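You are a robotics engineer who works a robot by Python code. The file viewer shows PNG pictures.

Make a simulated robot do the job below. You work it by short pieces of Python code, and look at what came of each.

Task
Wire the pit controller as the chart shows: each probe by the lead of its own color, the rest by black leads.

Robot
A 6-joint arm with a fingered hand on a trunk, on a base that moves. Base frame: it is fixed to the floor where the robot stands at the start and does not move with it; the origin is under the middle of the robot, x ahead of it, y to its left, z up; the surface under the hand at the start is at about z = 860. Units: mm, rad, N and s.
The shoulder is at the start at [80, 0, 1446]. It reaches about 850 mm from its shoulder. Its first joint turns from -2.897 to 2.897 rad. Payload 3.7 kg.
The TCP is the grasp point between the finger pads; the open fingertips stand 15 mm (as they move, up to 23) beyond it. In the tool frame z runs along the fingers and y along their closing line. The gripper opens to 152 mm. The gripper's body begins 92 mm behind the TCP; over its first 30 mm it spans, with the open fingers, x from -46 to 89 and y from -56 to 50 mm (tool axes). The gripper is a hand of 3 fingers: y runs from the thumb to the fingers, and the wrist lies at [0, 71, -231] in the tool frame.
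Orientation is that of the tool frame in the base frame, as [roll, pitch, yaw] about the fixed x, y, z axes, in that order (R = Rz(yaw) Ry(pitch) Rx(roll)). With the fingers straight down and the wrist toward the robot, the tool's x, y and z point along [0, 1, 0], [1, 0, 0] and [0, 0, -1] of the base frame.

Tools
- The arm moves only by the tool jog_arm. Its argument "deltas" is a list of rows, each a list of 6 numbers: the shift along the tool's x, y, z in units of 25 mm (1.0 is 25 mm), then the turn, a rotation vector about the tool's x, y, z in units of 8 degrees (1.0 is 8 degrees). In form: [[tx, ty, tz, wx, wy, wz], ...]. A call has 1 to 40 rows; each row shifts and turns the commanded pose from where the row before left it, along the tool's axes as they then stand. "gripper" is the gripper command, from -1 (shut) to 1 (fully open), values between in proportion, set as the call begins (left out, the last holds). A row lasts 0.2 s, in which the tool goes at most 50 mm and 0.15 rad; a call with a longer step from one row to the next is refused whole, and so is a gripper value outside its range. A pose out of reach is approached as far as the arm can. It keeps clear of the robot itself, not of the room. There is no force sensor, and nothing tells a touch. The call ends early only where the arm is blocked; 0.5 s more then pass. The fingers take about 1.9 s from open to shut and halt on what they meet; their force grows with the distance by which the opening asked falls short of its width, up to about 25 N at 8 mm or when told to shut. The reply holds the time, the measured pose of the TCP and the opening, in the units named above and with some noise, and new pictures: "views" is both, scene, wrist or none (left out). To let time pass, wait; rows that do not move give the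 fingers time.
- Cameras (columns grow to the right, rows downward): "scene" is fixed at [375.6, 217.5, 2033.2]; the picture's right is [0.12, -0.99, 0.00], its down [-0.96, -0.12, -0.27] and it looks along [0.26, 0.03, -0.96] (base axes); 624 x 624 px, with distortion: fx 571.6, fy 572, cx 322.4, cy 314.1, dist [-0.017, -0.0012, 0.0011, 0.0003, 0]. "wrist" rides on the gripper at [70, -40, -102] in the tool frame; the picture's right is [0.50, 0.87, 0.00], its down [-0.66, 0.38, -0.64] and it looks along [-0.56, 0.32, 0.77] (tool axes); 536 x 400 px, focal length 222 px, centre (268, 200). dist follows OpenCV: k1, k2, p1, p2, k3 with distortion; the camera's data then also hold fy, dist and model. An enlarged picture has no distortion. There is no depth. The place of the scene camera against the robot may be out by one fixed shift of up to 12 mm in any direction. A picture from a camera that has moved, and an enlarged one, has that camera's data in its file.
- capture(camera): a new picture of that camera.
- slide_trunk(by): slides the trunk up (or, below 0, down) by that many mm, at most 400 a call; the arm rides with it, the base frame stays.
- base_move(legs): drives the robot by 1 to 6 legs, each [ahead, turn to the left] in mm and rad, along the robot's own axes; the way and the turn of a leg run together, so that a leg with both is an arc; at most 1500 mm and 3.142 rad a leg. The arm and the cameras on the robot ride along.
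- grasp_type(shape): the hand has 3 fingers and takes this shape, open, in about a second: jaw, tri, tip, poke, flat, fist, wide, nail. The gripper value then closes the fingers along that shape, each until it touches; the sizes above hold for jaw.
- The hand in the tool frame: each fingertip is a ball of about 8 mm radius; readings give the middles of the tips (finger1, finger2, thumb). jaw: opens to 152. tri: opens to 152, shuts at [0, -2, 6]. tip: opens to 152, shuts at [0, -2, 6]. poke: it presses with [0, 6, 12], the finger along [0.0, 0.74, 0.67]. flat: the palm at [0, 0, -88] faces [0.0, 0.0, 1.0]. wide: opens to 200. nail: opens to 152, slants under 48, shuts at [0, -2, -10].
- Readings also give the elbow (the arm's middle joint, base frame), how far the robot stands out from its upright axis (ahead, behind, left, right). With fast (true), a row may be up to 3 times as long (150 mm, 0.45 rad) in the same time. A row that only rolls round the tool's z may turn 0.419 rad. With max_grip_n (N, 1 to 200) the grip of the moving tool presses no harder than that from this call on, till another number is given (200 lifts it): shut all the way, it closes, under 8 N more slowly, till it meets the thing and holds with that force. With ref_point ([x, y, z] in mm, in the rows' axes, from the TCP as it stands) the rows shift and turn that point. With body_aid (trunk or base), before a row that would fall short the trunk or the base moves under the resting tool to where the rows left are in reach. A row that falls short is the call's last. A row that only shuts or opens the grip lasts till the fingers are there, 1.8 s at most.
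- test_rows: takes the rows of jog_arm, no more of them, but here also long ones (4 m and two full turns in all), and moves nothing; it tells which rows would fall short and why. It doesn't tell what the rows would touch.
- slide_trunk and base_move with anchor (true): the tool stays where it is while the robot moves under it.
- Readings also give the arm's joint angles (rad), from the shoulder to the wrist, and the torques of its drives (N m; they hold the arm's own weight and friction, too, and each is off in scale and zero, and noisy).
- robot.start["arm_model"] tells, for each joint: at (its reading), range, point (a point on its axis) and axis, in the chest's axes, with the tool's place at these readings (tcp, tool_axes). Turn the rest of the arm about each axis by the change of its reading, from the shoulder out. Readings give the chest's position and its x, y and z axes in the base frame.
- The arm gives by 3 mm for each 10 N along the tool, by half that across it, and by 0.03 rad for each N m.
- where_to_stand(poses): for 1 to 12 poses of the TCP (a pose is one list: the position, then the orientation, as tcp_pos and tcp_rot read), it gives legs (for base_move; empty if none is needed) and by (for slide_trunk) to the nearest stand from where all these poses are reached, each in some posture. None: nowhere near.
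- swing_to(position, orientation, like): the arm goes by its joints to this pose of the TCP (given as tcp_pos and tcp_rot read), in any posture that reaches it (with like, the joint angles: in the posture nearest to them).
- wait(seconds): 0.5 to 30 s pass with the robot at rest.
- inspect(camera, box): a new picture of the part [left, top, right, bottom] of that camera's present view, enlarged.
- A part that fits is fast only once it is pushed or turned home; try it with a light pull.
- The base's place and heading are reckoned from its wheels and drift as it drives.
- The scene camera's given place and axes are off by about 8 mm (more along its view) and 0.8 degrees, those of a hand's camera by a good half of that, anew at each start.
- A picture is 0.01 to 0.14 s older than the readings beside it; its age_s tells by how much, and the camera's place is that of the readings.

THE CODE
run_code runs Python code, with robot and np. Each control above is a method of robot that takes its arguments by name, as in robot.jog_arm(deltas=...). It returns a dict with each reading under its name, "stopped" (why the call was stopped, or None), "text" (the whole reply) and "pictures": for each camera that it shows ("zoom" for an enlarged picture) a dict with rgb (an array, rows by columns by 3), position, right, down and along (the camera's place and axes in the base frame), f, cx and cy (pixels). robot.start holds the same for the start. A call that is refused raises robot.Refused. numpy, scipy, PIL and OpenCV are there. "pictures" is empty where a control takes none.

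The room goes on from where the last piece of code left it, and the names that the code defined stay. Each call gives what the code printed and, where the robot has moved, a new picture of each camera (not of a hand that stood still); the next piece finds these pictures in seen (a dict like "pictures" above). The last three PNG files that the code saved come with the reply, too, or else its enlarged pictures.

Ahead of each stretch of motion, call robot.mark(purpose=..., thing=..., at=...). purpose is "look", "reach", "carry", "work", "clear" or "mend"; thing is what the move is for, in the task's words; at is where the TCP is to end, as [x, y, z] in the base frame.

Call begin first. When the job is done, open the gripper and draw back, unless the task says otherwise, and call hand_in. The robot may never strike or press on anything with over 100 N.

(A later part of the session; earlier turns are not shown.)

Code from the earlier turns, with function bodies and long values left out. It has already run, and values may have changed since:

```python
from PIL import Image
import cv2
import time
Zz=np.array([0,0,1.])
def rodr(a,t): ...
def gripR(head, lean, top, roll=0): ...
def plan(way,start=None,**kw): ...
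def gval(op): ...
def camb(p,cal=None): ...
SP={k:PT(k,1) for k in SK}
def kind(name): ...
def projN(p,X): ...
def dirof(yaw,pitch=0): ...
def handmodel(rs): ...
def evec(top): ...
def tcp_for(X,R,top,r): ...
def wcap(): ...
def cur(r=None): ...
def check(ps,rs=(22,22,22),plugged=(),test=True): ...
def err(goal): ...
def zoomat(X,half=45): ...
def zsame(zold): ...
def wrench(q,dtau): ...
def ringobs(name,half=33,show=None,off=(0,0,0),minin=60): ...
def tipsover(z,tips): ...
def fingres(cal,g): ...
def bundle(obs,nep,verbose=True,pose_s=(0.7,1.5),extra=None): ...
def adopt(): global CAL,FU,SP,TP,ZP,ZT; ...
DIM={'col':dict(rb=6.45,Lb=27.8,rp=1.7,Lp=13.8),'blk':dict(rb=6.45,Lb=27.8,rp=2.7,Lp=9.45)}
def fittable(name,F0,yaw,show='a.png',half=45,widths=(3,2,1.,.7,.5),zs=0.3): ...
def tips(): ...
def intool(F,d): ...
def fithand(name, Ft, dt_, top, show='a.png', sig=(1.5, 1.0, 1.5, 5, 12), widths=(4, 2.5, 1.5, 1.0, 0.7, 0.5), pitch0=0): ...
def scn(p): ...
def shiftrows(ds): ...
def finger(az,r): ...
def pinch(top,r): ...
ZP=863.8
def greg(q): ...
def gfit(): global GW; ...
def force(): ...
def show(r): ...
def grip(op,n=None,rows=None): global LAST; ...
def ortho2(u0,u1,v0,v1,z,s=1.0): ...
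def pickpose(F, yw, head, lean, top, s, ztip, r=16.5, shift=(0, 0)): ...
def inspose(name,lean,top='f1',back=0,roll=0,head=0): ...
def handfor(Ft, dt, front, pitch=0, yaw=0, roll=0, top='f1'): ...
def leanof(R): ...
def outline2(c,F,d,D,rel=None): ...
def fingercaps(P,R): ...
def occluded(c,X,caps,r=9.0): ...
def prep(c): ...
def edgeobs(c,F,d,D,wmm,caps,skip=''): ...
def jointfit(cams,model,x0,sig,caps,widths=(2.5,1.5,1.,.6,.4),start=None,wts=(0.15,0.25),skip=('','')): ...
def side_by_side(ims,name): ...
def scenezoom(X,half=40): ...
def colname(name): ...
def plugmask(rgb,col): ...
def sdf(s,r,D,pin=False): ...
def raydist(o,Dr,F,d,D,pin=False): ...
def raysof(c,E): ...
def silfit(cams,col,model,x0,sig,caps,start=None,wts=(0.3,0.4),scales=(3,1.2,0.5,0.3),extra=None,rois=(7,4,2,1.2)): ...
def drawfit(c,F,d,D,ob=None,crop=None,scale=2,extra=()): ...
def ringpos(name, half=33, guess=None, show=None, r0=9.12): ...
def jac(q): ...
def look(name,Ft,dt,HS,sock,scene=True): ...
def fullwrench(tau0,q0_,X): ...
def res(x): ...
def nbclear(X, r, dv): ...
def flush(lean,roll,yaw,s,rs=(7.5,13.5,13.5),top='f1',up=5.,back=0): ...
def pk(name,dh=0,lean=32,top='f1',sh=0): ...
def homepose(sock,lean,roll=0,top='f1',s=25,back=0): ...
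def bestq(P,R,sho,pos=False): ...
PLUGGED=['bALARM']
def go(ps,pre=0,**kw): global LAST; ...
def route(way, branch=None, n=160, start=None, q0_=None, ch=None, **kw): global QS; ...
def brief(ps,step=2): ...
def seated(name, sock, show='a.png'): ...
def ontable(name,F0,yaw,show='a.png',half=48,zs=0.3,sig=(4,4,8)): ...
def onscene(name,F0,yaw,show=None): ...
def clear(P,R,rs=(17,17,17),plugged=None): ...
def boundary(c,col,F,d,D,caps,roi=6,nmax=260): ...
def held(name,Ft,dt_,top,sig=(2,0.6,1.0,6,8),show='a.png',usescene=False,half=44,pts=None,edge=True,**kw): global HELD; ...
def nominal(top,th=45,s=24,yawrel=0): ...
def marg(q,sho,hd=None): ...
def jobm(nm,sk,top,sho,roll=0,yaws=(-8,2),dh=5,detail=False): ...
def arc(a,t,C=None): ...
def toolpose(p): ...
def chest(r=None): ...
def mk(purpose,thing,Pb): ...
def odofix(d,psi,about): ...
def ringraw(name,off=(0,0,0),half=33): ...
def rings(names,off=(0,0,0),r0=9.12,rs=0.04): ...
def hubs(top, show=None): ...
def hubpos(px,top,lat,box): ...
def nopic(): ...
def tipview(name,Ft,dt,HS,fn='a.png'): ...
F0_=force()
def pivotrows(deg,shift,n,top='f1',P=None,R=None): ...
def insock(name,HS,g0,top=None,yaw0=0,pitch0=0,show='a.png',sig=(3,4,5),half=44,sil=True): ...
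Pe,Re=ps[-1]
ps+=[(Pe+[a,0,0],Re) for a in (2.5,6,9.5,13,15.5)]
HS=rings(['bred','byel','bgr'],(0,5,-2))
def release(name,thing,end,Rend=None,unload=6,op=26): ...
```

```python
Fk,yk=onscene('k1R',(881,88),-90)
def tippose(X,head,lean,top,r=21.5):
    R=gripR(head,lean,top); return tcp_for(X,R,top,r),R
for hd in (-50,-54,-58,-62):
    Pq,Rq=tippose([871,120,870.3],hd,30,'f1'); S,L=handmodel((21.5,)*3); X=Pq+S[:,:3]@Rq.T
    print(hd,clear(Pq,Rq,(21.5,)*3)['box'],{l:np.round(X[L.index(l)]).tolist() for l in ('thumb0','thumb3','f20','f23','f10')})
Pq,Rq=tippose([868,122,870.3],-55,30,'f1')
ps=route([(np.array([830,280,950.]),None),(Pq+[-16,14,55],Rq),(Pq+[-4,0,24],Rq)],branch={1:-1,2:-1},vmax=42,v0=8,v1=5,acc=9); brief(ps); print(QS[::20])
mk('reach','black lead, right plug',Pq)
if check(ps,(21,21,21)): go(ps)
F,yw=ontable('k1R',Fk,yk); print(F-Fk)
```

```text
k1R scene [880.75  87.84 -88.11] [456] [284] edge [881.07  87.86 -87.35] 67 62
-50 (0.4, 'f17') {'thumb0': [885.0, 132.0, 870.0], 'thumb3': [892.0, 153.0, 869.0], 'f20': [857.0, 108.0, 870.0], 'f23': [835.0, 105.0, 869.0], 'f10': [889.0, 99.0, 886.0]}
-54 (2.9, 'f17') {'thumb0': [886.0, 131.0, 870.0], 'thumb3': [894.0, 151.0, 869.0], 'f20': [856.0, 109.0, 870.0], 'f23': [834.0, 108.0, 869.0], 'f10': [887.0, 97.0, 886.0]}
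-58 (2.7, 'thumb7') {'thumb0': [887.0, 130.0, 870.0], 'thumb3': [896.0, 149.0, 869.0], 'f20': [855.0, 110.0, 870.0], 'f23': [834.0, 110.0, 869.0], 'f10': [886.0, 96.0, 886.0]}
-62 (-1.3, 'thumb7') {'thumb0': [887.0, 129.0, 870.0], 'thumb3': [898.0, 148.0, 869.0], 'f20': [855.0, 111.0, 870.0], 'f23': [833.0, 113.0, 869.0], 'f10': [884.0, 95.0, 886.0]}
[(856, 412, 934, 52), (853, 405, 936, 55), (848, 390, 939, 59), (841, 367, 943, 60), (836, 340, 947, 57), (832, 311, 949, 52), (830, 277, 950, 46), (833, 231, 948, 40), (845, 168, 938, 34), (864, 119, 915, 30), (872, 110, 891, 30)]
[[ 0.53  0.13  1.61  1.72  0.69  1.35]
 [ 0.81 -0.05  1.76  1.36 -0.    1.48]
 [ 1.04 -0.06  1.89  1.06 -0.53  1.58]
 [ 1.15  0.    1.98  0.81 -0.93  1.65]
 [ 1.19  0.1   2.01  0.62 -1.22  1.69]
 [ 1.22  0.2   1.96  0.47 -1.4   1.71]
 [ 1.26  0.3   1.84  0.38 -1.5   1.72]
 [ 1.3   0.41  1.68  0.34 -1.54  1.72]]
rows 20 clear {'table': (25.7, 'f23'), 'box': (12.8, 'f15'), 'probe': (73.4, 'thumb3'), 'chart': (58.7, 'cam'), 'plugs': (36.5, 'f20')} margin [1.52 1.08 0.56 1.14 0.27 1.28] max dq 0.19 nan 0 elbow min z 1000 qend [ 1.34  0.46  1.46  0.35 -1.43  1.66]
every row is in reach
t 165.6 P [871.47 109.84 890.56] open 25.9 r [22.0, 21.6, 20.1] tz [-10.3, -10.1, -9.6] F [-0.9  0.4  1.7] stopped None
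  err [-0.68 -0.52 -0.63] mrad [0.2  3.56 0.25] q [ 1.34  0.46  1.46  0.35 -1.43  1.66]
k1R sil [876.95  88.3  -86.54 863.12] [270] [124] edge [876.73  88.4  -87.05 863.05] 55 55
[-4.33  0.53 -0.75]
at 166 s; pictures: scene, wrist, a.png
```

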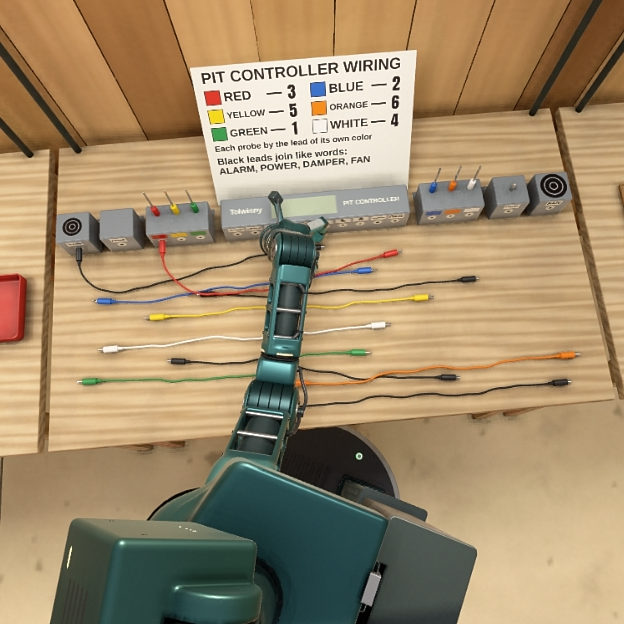

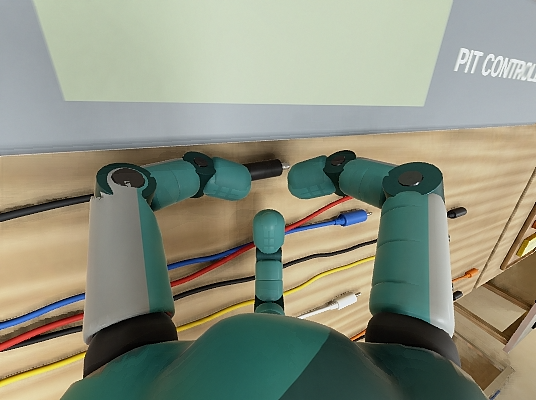

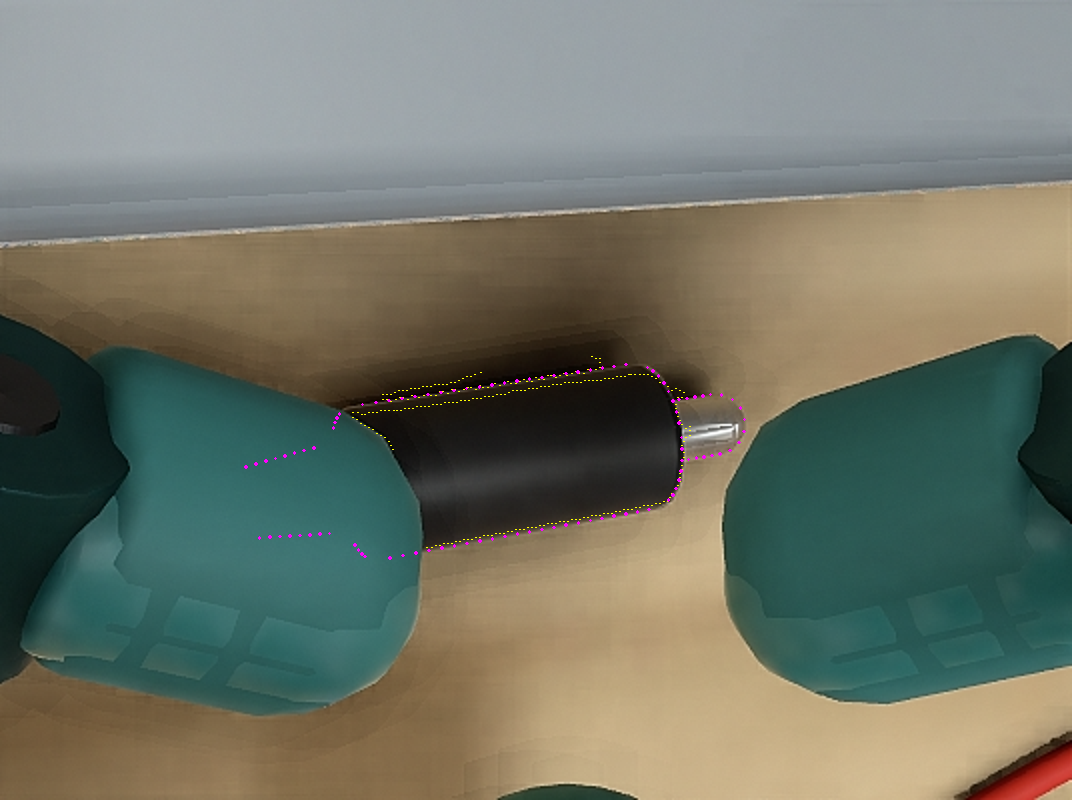

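```python
BIAS=np.array([4.0,-0.5,0])
Pq,Rq=tippose([866.5,123,870.0],-56,30,'f1')
ps=plan([(Pq+[-0.5,0,10],Rq),(Pq,Rq)],vmax=12,v0=5,v1=3,acc=5)
if check(ps,(22,21.6,20.1)): go(ps)
print(tips()); F,yw=ontable('k1R',F,yw,half=60)
```

```text
rows 4 clear {'table': (1.3, 'f23'), 'box': (4.7, 'f17'), 'probe': (148.4, 'cam'), 'chart': (51.4, 'cam'), 'plugs': (219.6, 'thumb8')} margin [1.52 1.6  1.11 2.51 0.58 1.34] max dq 0.03 nan 0 elbow min z 1051 qend [ 1.34  0.45  1.38  0.35 -1.34  1.65]
every row is in reach
t 166.8 P [873.71 111.18 867.59] open 25.9 r [22.0, 21.6, 20.1] tz [-10.3, -10.1, -9.6] F [-0.4 -0.3  1.3] stopped None
  err [-0.74 -0.04  0.7 ] mrad [-0.28 -2.53  3.83] q [ 1.34  0.45  1.38  0.35 -1.34  1.64]
[[881.21  99.49 887.54]
 [850.17 112.45 870.94]
 [880.66 132.07 870.97]]
k1R sil [877.42  88.2  -83.92 863.5 ] [228] [109] edge [877.16  88.51 -84.08 863.3 ] 43 43
at 167 s; pictures: scene, wrist, a.png
```

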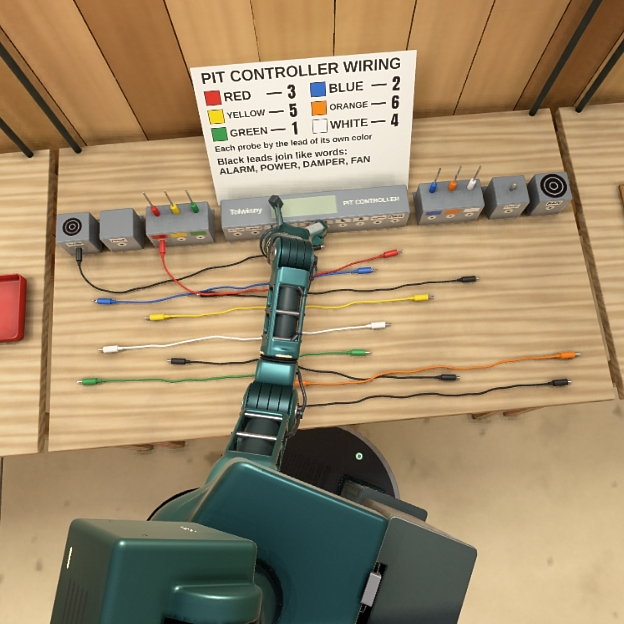

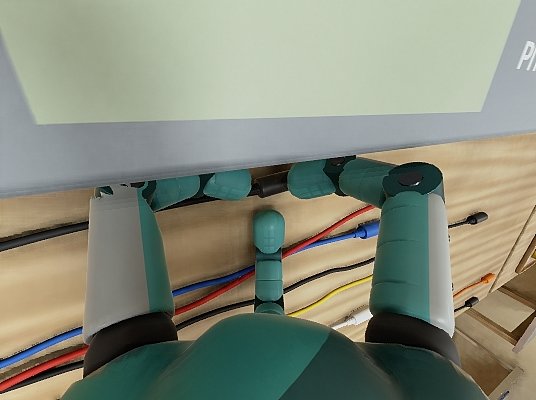

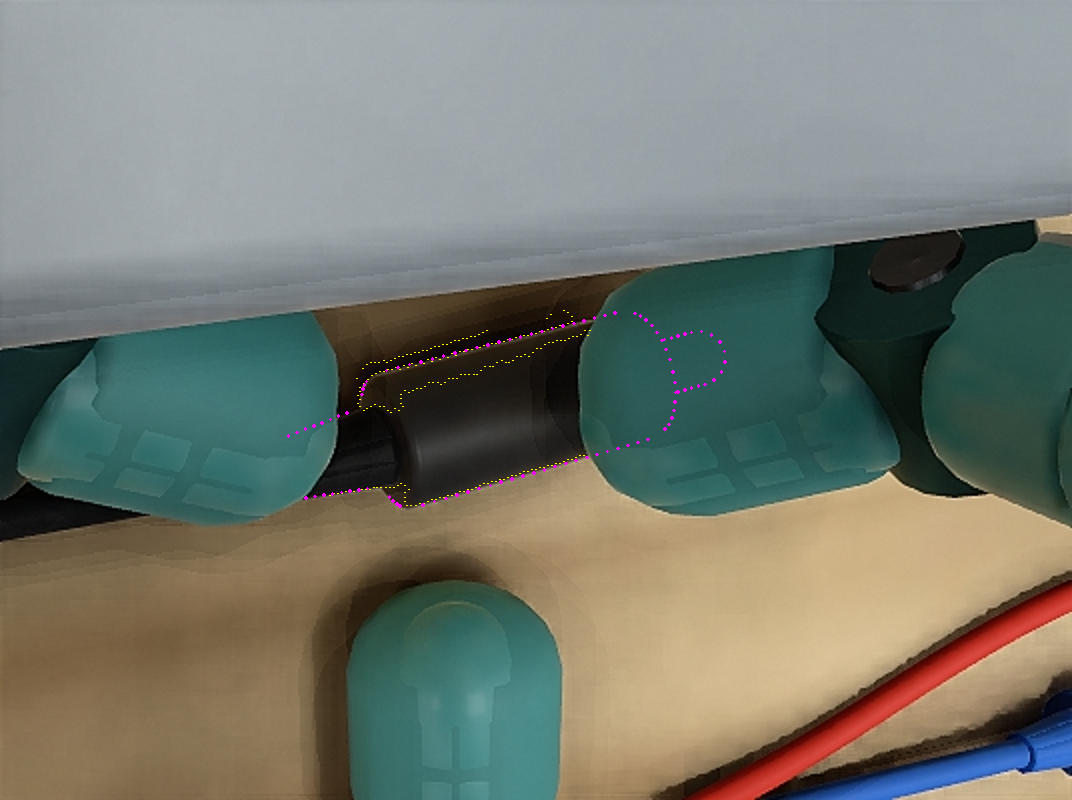

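```python
P,R=cur(); mk('work','black lead, right plug: draw it off the controller',P+[-36,0,-1])
LAST=robot.jog_arm(deltas=shiftrows([[-3,0,-1.0],[-6,0,-0.3],[-8,0,0],[-8,0,0],[-7,0,0],[-4,0,0]])); show(LAST); print(tips())
Image.fromarray(zoomat(cur()[0]+[10,0,0],75)['rgb']).resize((1072,800),Image.BICUBIC).save('a.png')
```

```text
t 168.2 P [838.86 112.28 866.81] open 25.4 r [22.0, 20.9, 20.1] tz [-10.3, -9.7, -9.6] F [ 1.1 -0.3 -0.1] stopped None
[[846.34 100.61 886.78]
 [816.11 114.   869.69]
 [845.77 133.18 870.21]]
at 168 s; pictures: scene, wrist, a.png
```

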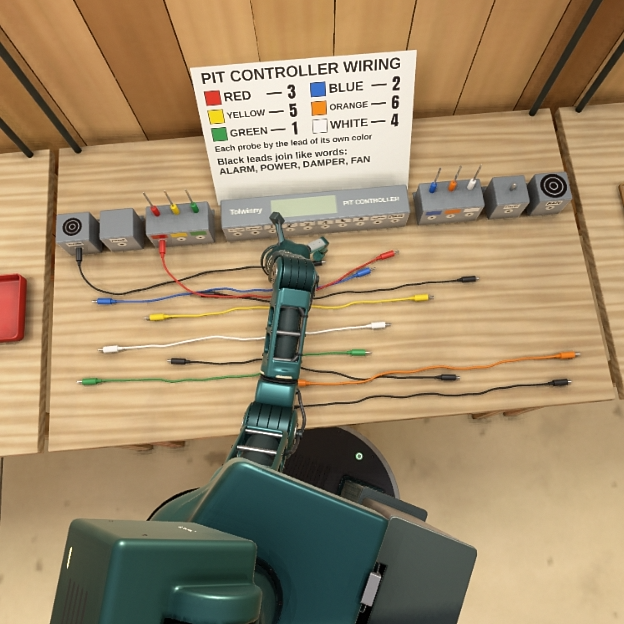

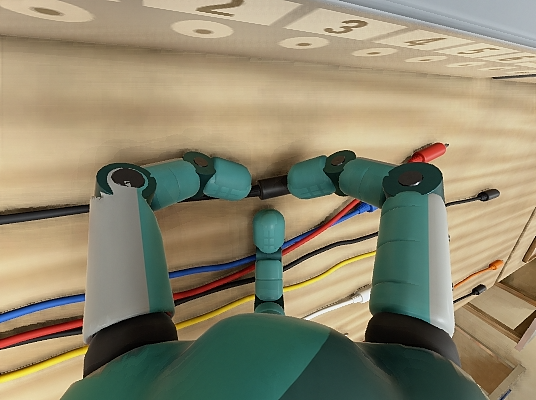

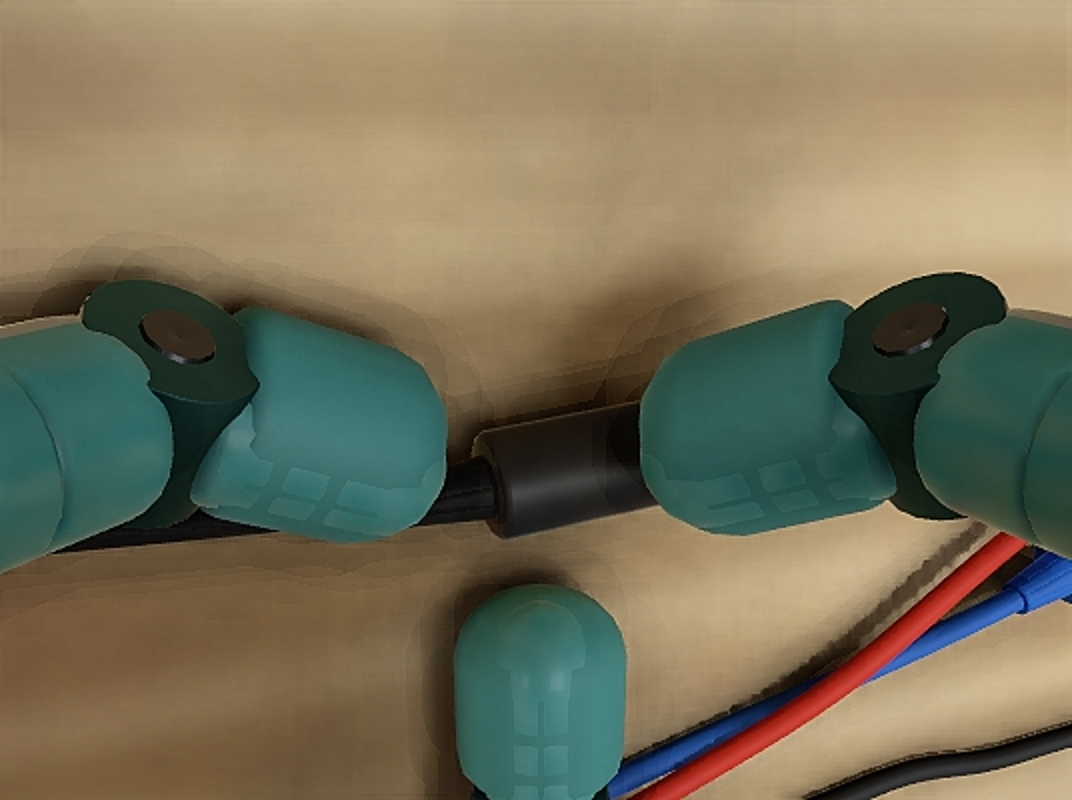

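```python
F,yw=ontable('k1R',[840,89],-85,half=55,show=None)
Pg,Rg=pickpose(F,yw,yw,30,'f1',23.5,870.6); P,R=cur()
Rm=gripR(-70,30,'f1'); Pm=(P+Pg)/2+[1.5,0,2.5]
ps=plan([(Pm,Rm),(Pg,Rg)],vmax=14,wmax=0.12,v0=5,v1=4,acc=5)
for p_ in ps:
    T=[p_[0]+p_[1]@np.array(t) for t in LAST['fingertips']]; d=dirof(yw); print([round(float(sdf((t-F)@d,np.linalg.norm(np.cross(t-F,d)),DIM['blk'])-8),1) for t in T],end=' ')
mk('reach','black lead, right plug',Pg)
if check(ps,(22,21,20)): go(ps)
print(tips()); F,yw=ontable('k1R',F,yw,half=50)
```

```text
k1R sil [840.33  87.99 -87.15 863.92] [219] [111] edge [839.97  89.24 -87.59 863.76] 41 41
[9.6, 9.1, 1.4] [10.7, 8.6, 2.2] [11.8, 7.9, 4.5] [11.9, 7.1, 4.8] [11.2, 6.1, 4.5] [10.3, 5.2, 4.6] [9.6, 4.6, 4.5] rows 6 clear {'table': (1.2, 'f23'), 'box': (6.2, 'thumb7'), 'probe': (156.2, 'cam'), 'chart': (64.7, 'cam'), 'plugs': (220.1, 'thumb7')} margin [1.51 1.5  1.01 2.51 0.6  0.73] max dq 0.13 nan 0 elbow min z 1033 qend [ 1.26  0.43  1.42 -0.   -1.25  2.27]
every row is in reach
t 169.9 P [839.13  99.92 868.01] open 25.4 r [22.0, 20.8, 20.1] tz [-10.3, -9.9, -9.6] F [ 0.6 -0.7 -1. ] stopped None
  err [-0.36 -0.77  0.4 ] mrad [ 5.15  3.09 -7.39] q [ 1.26  0.43  1.42  0.   -1.25  2.28]
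[[839.34  85.89 887.87]
 [820.28 112.59 871.86]
 [856.17 113.85 871.41]]
k1R sil [842.15  87.93 -89.29 863.72] [278] [155] edge [841.93  87.91 -89.57 863.6 ] 54 54
at 170 s; pictures: scene, wrist, a.png
```

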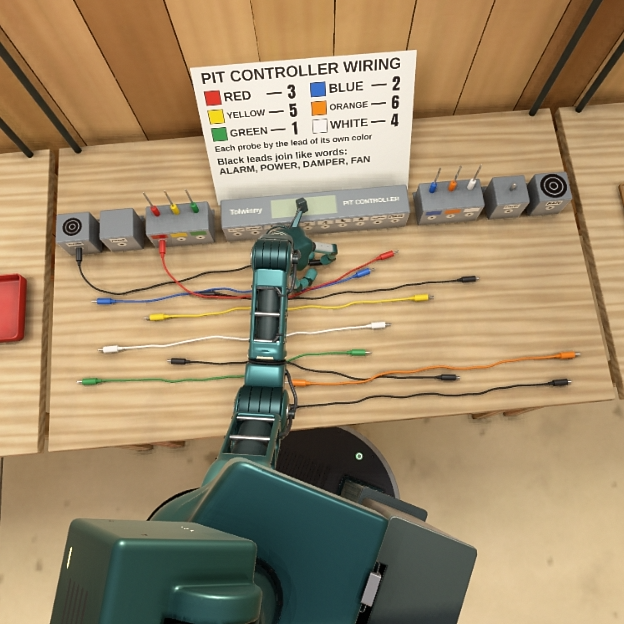

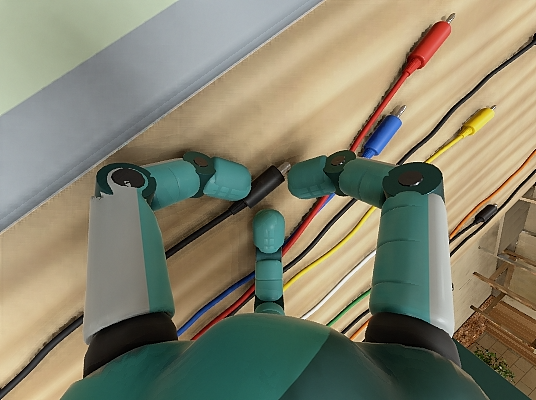

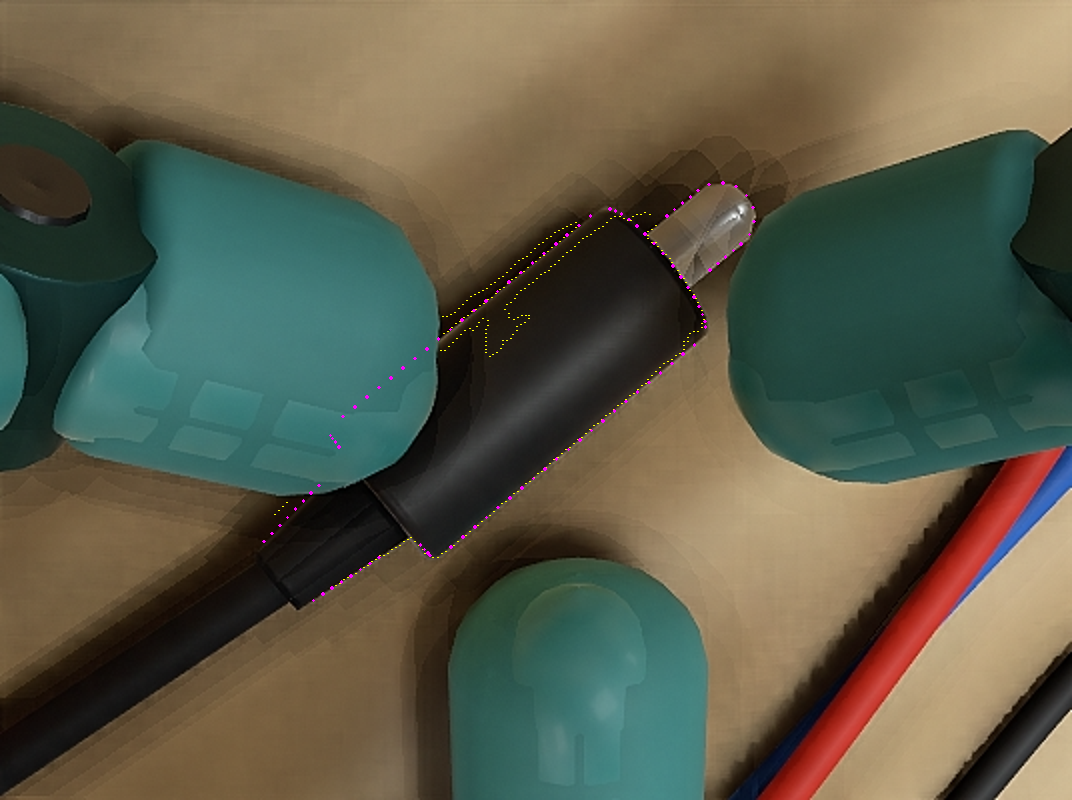

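```python
def pinchup(name,thing,F,yw,top,s=23.5,sink=3.5,lat=None):
    P,R=cur(); T=[t for t,nm in zip(tips(),('f1','f2','thumb')) if nm!=top]; pc=np.mean(T,0); d=dirof(yw); l=np.cross(Zz,d)
    da=(F-pc)@d-2.6-s; dl=(F-pc)@l if lat is None else lat; sh=da*d+dl*l; print('shift',sh,'tip z',pc[2])
    grip(0,5,shiftrows([sh*0.5+[0,0,-sink*0.4],sh*0.5+[0,0,-sink*0.3],[0,0,-sink*0.15],[0,0,-sink*0.15],[0,0,0]])); print(tips())
pinchup('k1R','black lead, right plug',F,yw,'f1',s=23.5,sink=3.8,lat=1.5)
Ft,dt_=intool(F+[-2,0,0],dirof(yw))
mk('carry','black lead, right plug',SP['cALARM']-[20,0,0])
P,R=cur(); ps=plan([(P+[0,1,12],R),(P+[-2,8,30],gripR(-82,32,'f1'))],vmax=14,v0=5,v1=6,acc=4)
if min(np.hypot(*LAST['fingertips'][i][:2]) for i in (1,2))>12.5 and check(ps,(11,15,15)): go(ps)
Ft1,dt1=held('k1R',Ft,dt_,'f1')
```

```text
shift [ 1.49  0.77 -0.  ] tip z 871.6366961033832
t 171.3 P [840.19  99.03 868.69] open 12.1 r [10.0, 16.5, 17.1] tz [-9.9, -8.8, -10.2] F [-0.5 -2.   8. ] stopped None
[[840.74  95.36 882.17]
 [825.79 110.59 871.79]
 [854.31 112.38 873.03]]
rows 4 clear {'table': (2.9, 'f23'), 'box': (8.1, 'thumb7'), 'probe': (166.3, 'thb'), 'chart': (64.9, 'cam'), 'plugs': (229.3, 'palm')} margin [1.6  1.56 1.02 2.84 0.66 0.72] max dq 0.06 nan 0 elbow min z 1045 qend [ 1.24  0.41  1.54  0.02 -1.35  2.18]
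every row is in reach
t 172.7 P [837.59 109.36 893.07] open 10.3 r [5.8, 13.7, 16.1] tz [-11.9, -9.8, -10.2] F [ 0.6 -0.6 -0.4] stopped None
  err [ 0.27  1.78 -3.95] mrad [3.01 4.06 2.02] q [ 1.24  0.41  1.54  0.02 -1.35  2.18]
k1R sil [ 8.29  1.8   2.38 14.55 37.85] edge [ 7.09  1.05  0.45  4.34 24.65] sd [0.17 0.3  0.47 1.21 1.63] inl [44] [117] ([25, 0], [36])
   s 30.1 yaw -79.0 pitch 26.6 th_rel 5.2 yaw_rel 2.5
at 173 s; pictures: scene, wrist, a.png
```

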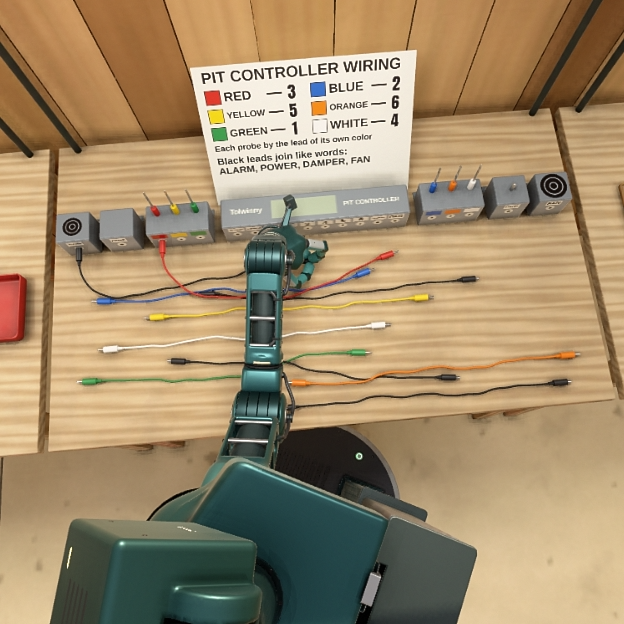

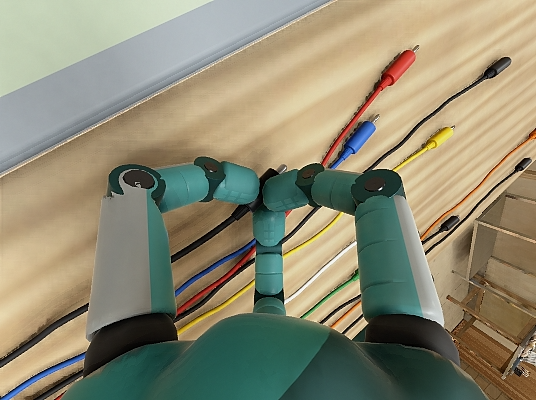

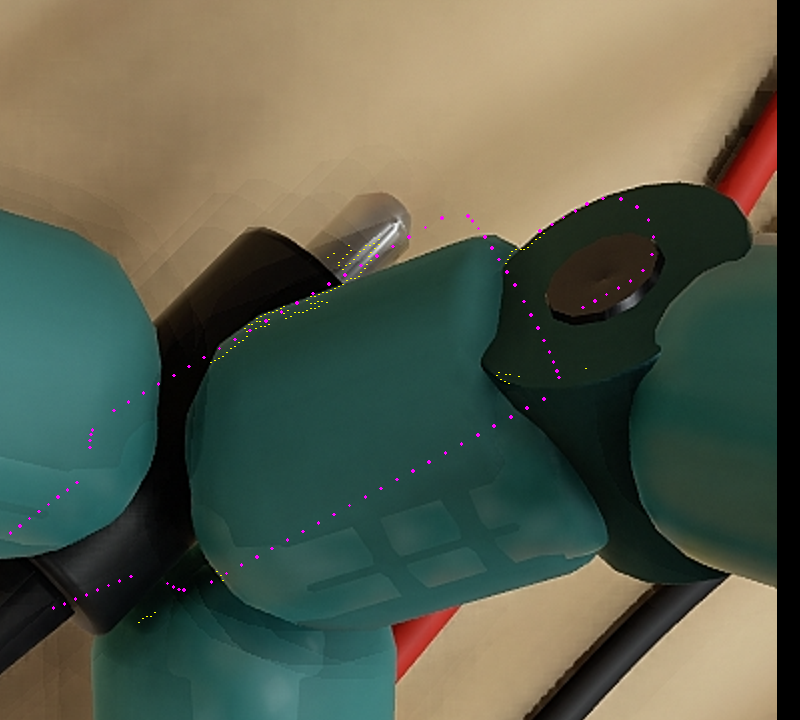

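```python
def coarse(c,poses,D,caps,F0,d0,blur=1.6):
    # poses: (Fs,ds); outline of the nominal pose moved rigidly
    Fs,ds=poses; P,N,T=outline2(c,F0,d0,D); w=c['position']-F0; a=w-(w@d0)*d0; a/=np.linalg.norm(a); B0=np.stack([d0,a,np.cross(d0,a)],1); Pl=(P-F0)@B0; Nl=N@B0
    W=c['position']-Fs; A=W-(W*ds).sum(1)[:,None]*ds; A/=np.linalg.norm(A,axis=1)[:,None]; B=np.stack([ds,A,np.cross(ds,A)],2)
    X=Fs[:,None,:]+np.einsum('nij,pj->npi',B,Pl); q=projN(c,X); n=projN(c,X+0.1*np.einsum('nij,pj->npi',B,Nl))-q; n/=np.linalg.norm(n,axis=2)[...,None]
    im=cv2.GaussianBlur(np.sqrt(c['rgb'].astype(np.float32)/255),(0,0),blur); gx=cv2.Sobel(im,-1,1,0)/8; gy=cv2.Sobel(im,-1,0,1)/8; H,Wd=im.shape[:2]
    ix=np.clip(q[...,0].astype(int),0,Wd-1); iy=np.clip(q[...,1].astype(int),0,H-1)
    Gx,Gy=gx[iy,ix],gy[iy,ix]; g=np.linalg.norm(Gx*n[...,:1]+Gy*n[...,1:],axis=2); gt=np.linalg.norm(-Gx*n[...,1:]+Gy*n[...,:1],axis=2)
    sc=np.clip((g-1.5*gt)/0.015,-0.3,1)
    I=q-3.5*n; jx=np.clip(I[...,0].astype(int),0,Wd-1); jy=np.clip(I[...,1].astype(int),0,H-1)
    yy,xx=np.mgrid[0:H:4,0:Wd:4]; near=occluded(c,c['position']+400*raysof(c,np.c_[xx.ravel(),yy.ravel()].astype(float)),[caps[0],caps[2]],r=12).reshape(xx.shape)
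    tl=c['teal'][jy,jx]; sc=np.where(tl,np.where(near[jy//4,jx//4],0.15,-0.5),sc)
    sc=np.where((q[...,0]<2)|(q[...,0]>Wd-2)|(q[...,1]<2)|(q[...,1]>H-2),0.15,sc)
    return (sc*np.where(np.isin(T,['t','p','f','r']),1.3,1.0)).sum(1)
def held(name,Ft,dt_,top,sig=(2.5,0.6,1.2,6,9),show='a.png',half=46,up0=6.8):
    P,R=cur(); F0=P+R@Ft; d0=R@dt_; T=tips(); caps=fingercaps(P,R); D=DIM[kind(name)]
    pc=np.mean([T[i] for i,nm in enumerate(('f1','f2','thumb')) if nm!=top],0)
    lat=R@np.cross(evec(top),[0,0,1.]); lat-=(lat@d0)*d0; lat/=np.linalg.norm(lat)
    up=np.cross(d0,lat); s=(F0-pc)@d0; A=pc-up0*up+0.6*np.sign((R@evec('f2'))@lat)*lat
    c=prep(camb(zoomat(F0-11*d0,half))); sg=np.array(sig,float)
    def mv(X):
        y,p=np.radians(X[:,3:4]),np.radians(X[:,4:5]); d=np.cos(p)*(np.cos(y)*d0+np.sin(y)*lat)+np.sin(p)*up
        return A+X[:,1:2]*lat+X[:,2:3]*up+(s+X[:,0:1])*d,d
    def m(x,i=0): F,d=mv(np.array(x)[None]); return F[0],d[0],D
    rng=np.random.default_rng(1); X=rng.normal(size=(9000,5))*sg
    for it,(bl,sp) in enumerate(((3.0,0.25),(2.0,0.1),(1.4,0))):
        S=coarse(c,mv(X),D,caps,F0,d0,bl)-0.5*((X/sg)**2).sum(1); k=np.argsort(-S)[:25]; best=X[k[0]]; bs=S[k[0]]
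        if sp: X=np.vstack([X[k],np.repeat(X[k],160,0)+rng.normal(size=(4000,5))*sg*sp])
    x,i2=jointfit([c],m,np.zeros(5),sg,[caps[0],caps[2]],widths=(.7,.5,.35),start=best)
    F,d,D=m(x); dtl=R.T@d
    print(name,'coarse',best,round(bs),'edge',x,'inl',i2['inl'][0],i2['n'],'| s',round((F-pc)@d,1),'yaw',round(np.degrees(np.arctan2(d[1],d[0])),1),'pitch',round(np.degrees(np.arcsin(d[2])),1),'th_rel',round(np.degrees(np.arctan2(dtl[2],dtl@evec(top))),1),'yaw_rel',round(np.degrees(np.arcsin(dtl@np.cross(evec(top),[0,0,1.]))),1))
    if show: drawfit(c,F,d,D,crop=(800,680)).save(show)
    global HELD; HELD=dict(x=x,cams=[c],F=F,d=d,P=P,R=R)
    return R.T@(F-P),R.T@d
t0=time.time(); Ft1,dt1=held('k1R',*nominal('f1',35,23,0),'f1'); print(time.time()-t0)
```

```text
k1R coarse [ 0.47  0.1  -2.   -1.44 -4.13] 65 edge [ 0.46 -0.18 -2.33 -0.54 -3.9 ] inl 56 [59] | s 23.4 yaw -82.5 pitch -7.1 th_rel 38.9 yaw_rel -0.5
2.999453067779541
at 173 s; pictures: a.png
```

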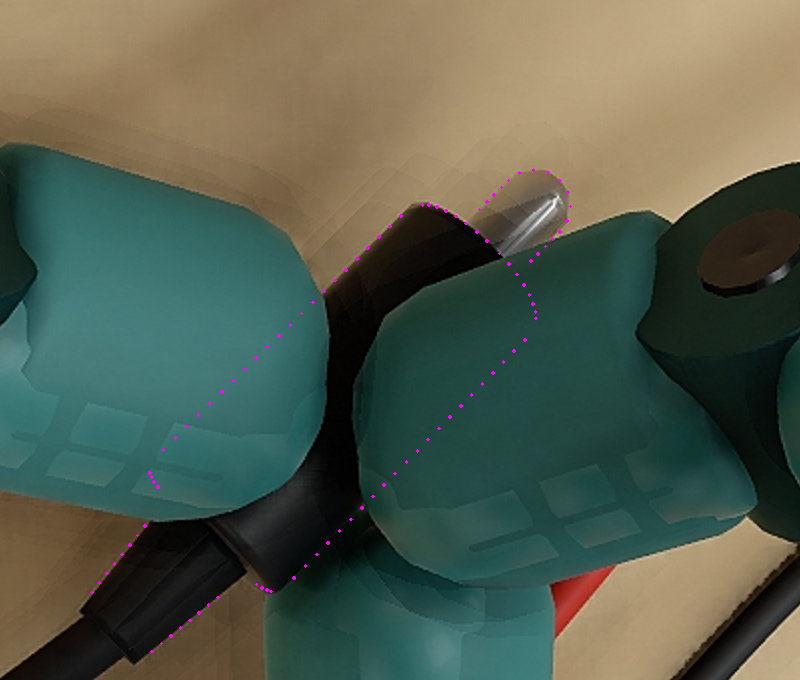

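```python
BIAS=np.array([2.,0,0])
Pa,Ra=handfor(Ft1,dt1,SP['cALARM']-BIAS-(9.45+13)*dirof(0,10),10,top='f1'); print(Pa,leanof(Ra))
ps=route([(np.array([832,185,906.]),gripR(-42,40,'f1')),(Pa+[-18,-7,1],rodr(Zz,-0.08)@Ra),(Pa,Ra)],vmax=30,wmax=0.12,v0=6,v1=4,acc=6); brief(ps)
mk('carry','black lead, right plug',Pa)
if check(ps,(6,14,16)): go(ps,max_grip_n=18)
Ft2,dt2=held('k1R',Ft1,dt1,'f1',up0=8)
HS=rings(['cALARM','cPOWER','bgr'],(0,-3,-2)); print('tip-hole',HELD['F']+9.45*HELD['d']-HS)
```

```text
[875.86 260.08 896.6 ] 48.9
[(838, 109, 893, 32), (836, 120, 896, 33), (833, 140, 901, 35), (832, 165, 905, 38), (832, 189, 906, 40), (836, 213, 904, 44), (846, 237, 900, 47), (859, 254, 898, 49), (876, 260, 897, 49)]
rows 16 clear {'table': (24.6, 'thumb3'), 'box': (16.9, 'thumb7'), 'probe': (91.0, 'f17'), 'chart': (71.0, 'cam'), 'plugs': (104.3, 'thumb7')} margin [1.62 1.33 0.72 2.22 0.47 0.82] max dq 0.13 nan 0 elbow min z 1012 qend [ 1.23  0.28  1.63  0.64 -1.54  0.76]
every row is in reach
t 176.6 P [877.37 258.6  897.81] open 5.0 r [8.0, 14.1, 15.3] tz [-19.6, -9.7, -9.7] F [ 2.7 -0.2 -1.9] stopped None
  err [ 1.5  -1.48  1.21] mrad [-3.34 -1.54 -0.71] q [ 1.24  0.28  1.63  0.64 -1.54  0.75]
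k1R coarse [ 0.69 -0.16 -0.93  1.18 -0.51] 57 edge [ 0.43  0.13 -0.62  1.22  0.14] inl 47 [48] | s 24.0 yaw 1.2 pitch 10.2 th_rel 38.8 yaw_rel 0.7
rings [('cALARM', 120), ('bgr', 99)] off [-2.06 -1.03  0.73  1.68] sd [0.29 0.16 0.29 3.99] radii [9.1  9.11]
tip-hole [-10.83   0.03  -1.72]
at 177 s; pictures: scene, wrist, a.png
```

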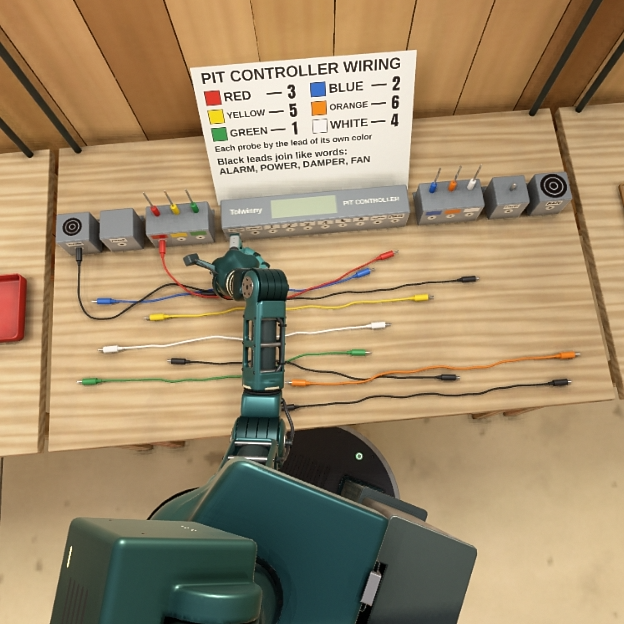

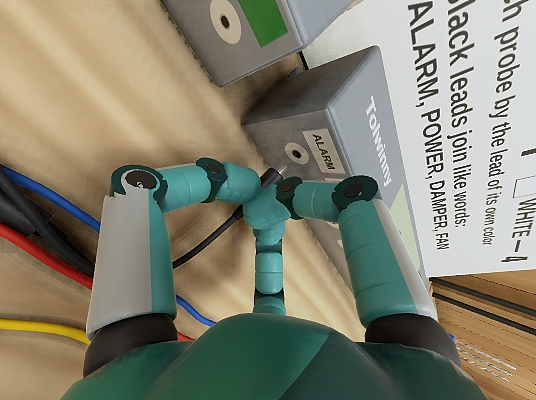

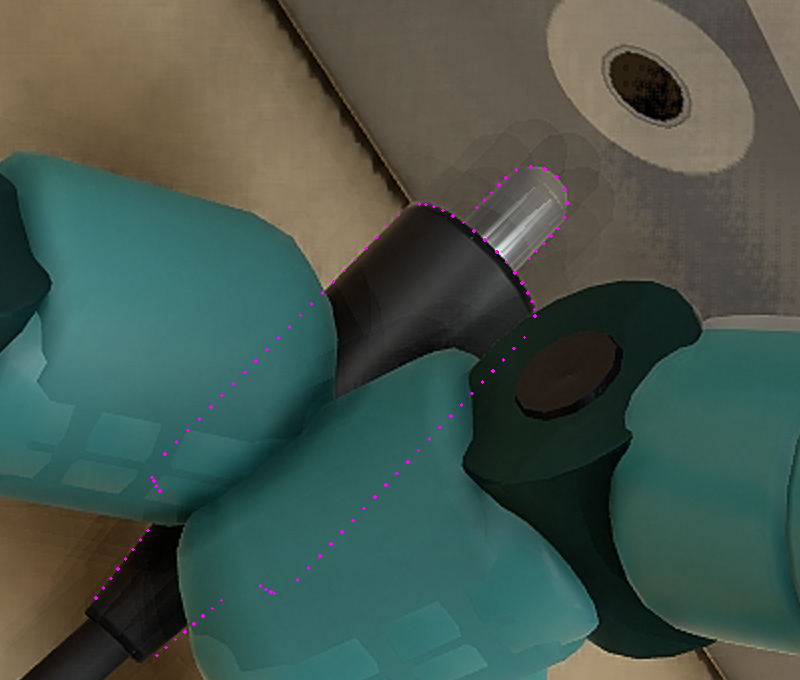

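```python
def rs_now():
    return tuple(float(np.array(t)@evec(nm)) for t,nm in zip(LAST['fingertips'],('f1','f2','thumb')))
def topgap(top,P,R,HS):
    # how far the top finger is from the box face or its top edge
    t=np.array(LAST['fingertips'][('f1','f2','thumb').index(top)]); e=evec(top); r=t@e; dj=np.array([r+23,t[2]-np.interp(r,[-8,2,10,21],[0.5,2.4,4.5,5])])
    b=np.array([37,-93.]); L=np.linalg.norm(dj-b); a=(53.6**2-34.2**2+L*L)/(2*L); u=(dj-b)/L; kn=b+a*u+np.sqrt(53.6**2-a*a)*np.array([u[1],-u[0]])
    pts=[np.array([r,t[2]])*(1-k)+dj*k for k in (0,.5)]+[dj*(1-k)+kn*k for k in np.linspace(0,1,9)]
    X=np.array([P+R@(p[0]*e+[0,0,p[1]])-HS for p in pts])
    return round(float((np.linalg.norm(np.maximum(0,np.c_[-X[:,0],X[:,2]-39]),axis=1)+np.minimum(0,-X[:,0])*(X[:,2]<39)).min()-11),1)
for pt in (0,3,5,8):
    Pa,Ra=handfor(Ft2,dt2,HS,pt,top='f1'); print(pt,leanof(Ra),topgap('f1',Pa,Ra,HS))
pt=6; Pa,Ra=handfor(Ft2,dt2,HS-(9.45+1.5)*dirof(0,pt),pt,top='f1')
mk('work','black lead, right plug into the ALARM socket',Pa+[11,0,1])
ps=plan([(Pa,Ra)],vmax=10,wmax=0.05,v0=3,v1=2,acc=3)
if check(ps,rs_now()): go(ps)
Ft3,dt3=held('k1R',Ft2,dt2,'f1',up0=8.5,show=None,sig=(1,0.6,1,2,3))
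HS=rings(['cALARM','bgr'],(0,-3,-2)); print('tip-hole',HELD['F']+9.45*HELD['d']-HS); tipview('k1R',Ft3,dt3,HS); F0_=force()
```

```text
0 38.8 -0.6
3 41.8 1.3
5 43.8 2.6
8 46.8 4.7
rows 4 clear {'table': (25.9, 'thumb3'), 'box': (9.3, 'f15'), 'probe': (83.0, 'f17'), 'chart': (93.6, 'f17'), 'plugs': (100.4, 'thumb7')} margin [1.63 1.43 0.94 2.22 0.41 2.17] max dq 0.03 nan 0 elbow min z 1023 qend [ 1.22  0.35  1.57  0.62 -1.59  0.83]
every row is in reach
t 177.8 P [886.28 259.4  900.21] open 5.0 r [8.0, 14.1, 15.3] tz [-19.6, -9.7, -9.7] F [ 1.8  0.2 -1.6] stopped None
  err [-0.59  0.4  -0.81] mrad [2.86 2.28 0.07] q [ 1.23  0.35  1.57  0.63 -1.59  0.83]
k1R coarse [ 0.21  0.28 -0.13 -1.94 -2.56] 57 edge [ 0.15 -0.03 -0.42 -0.12 -0.05] inl 47 [48] | s 24.2 yaw -0.1 pitch 5.8 th_rel 38.8 yaw_rel 0.6
rings [('cALARM', 107), ('bgr', 120)] off [-2.71 -0.41  0.47  1.08] sd [0.25 0.16 0.29 3.69] radii [9.1  9.11]
tip-hole [-1.25 -0.44 -1.06]
at 178 s; pictures: scene, wrist, a.png
```

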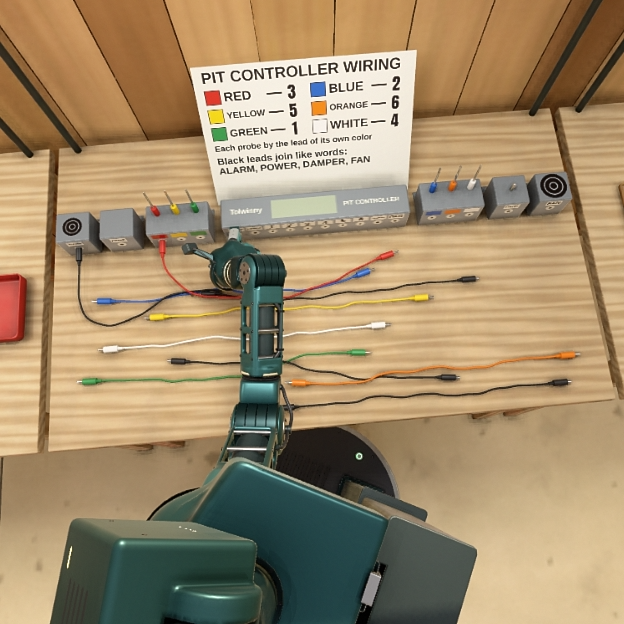

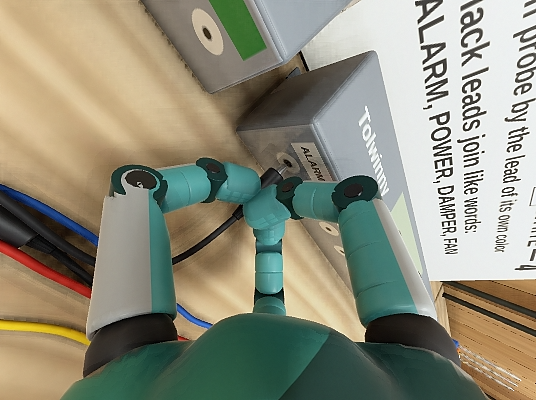

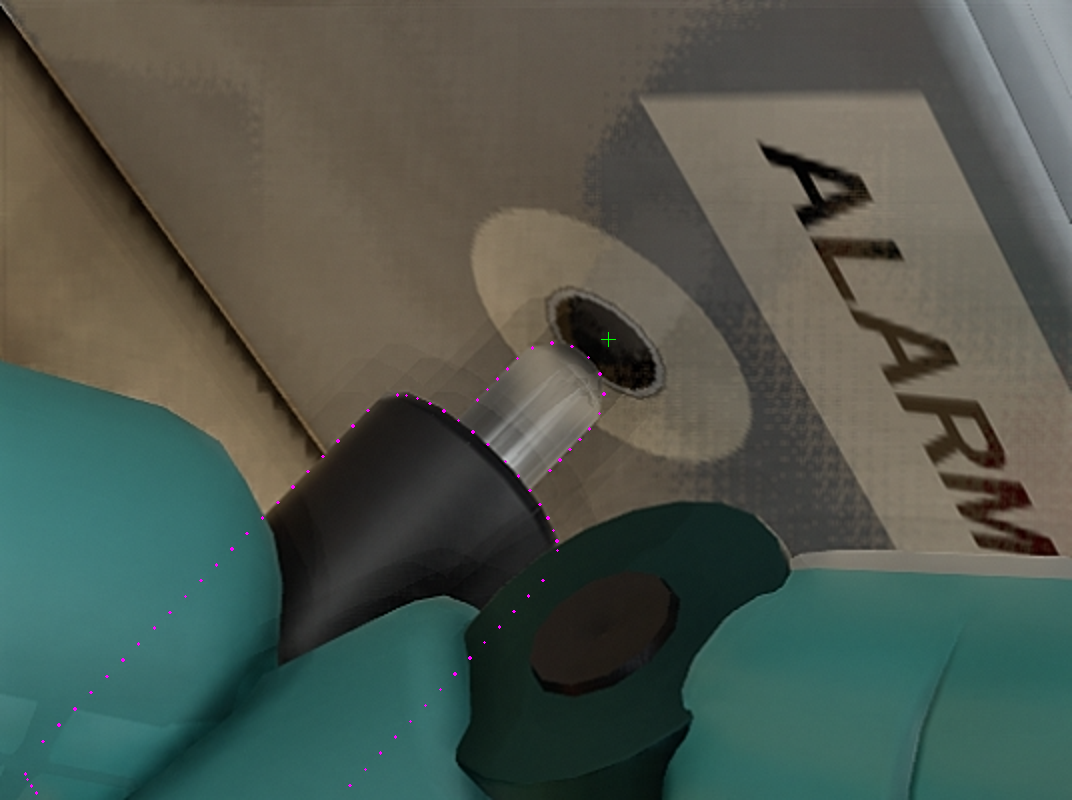

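```python
def pushhome(name,top,off,pitch,extra_lean,over=6.5,entry=3.5,yaw=0,n=25):
    # off: pin tip relative to the hole now
    P,R=cur(); Lp=DIM[kind(name)]['Lp']; c=np.array([0,-off[1],-off[2]])*0.8; a=-off[0]+entry
    ps=[(P,R),(P+[min(1.0,max(0.3,-off[0])),0,0]+c,R),(P+[a,0,0.15]+c,R)]
    arm=Lp+22; rise=arm*np.sin(np.radians(pitch))*0.9; side=arm*np.sin(np.radians(yaw))*0.9
    k=max(2,int(np.ceil(max(abs(extra_lean)/3.5,rise/2.2))))
    ps+=pivotrows(extra_lean,[1.0,side,rise],k,top,*ps[-1])[1:]
    Pe,Re=ps[-1]; rest=Lp-entry-1+over; m=int(np.ceil(rest/3.3)); ps+=[(Pe+[rest*(i+1)/m,0,0],Re) for i in range(m)]
    return ps
ps=pushhome('k1R','f1',HELD['F']+9.45*HELD['d']-HS,5.8,4); print(topgap('f1',ps[-1][0]-[6.5,0,0],ps[-1][1],HS))
if check(ps,rs_now()): go(ps,max_grip_n=25)
print('dF',force()-F0_); H2=rings(['cALARM','bgr'],(0,-3,-2)); x=insock('k1R',HS,0.8,'f1')
```

```text
6.4
rows 8 clear {'table': (30.3, 'thumb3'), 'box': (-2.5, 'f14'), 'probe': (73.5, 'thumb3'), 'chart': (81.2, 'f17'), 'plugs': (94.6, 'thumb7')} margin [1.64 1.48 0.98 2.23 0.41 2.17] max dq 0.03 nan 0 elbow min z 1030 qend [ 1.22  0.36  1.53  0.63 -1.51  0.78]
every row is in reach
t 179.9 P [897.16 260.15 904.7 ] open 4.6 r [11.0, 14.6, 13.2] tz [-22.5, -8.9, -10.4] F [-12.3  -1.2  -0.1] stopped None
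  err [-6.14  0.39 -0.13] mrad [0.38 8.9  1.94] q [ 1.22  0.35  1.55  0.64 -1.52  0.78]
dF [-14.05  -1.47   1.56]
rings [('cALARM', 69), ('bgr', 120)] off [-2.44 -0.26  1.38  1.67] sd [0.26 0.17 0.31 3.65] radii [9.14 9.1 ]
k1R gap -0.1 yaw 0.9 pitch 1.1 sd [0.24 0.96 1.46] 29 [32] tips [[-36.7, 1.3, 14.4], [-24.0, -11.8, 8.4], [-24.4, 12.8, 9.5]]
at 180 s; pictures: scene, wrist, a.png
```

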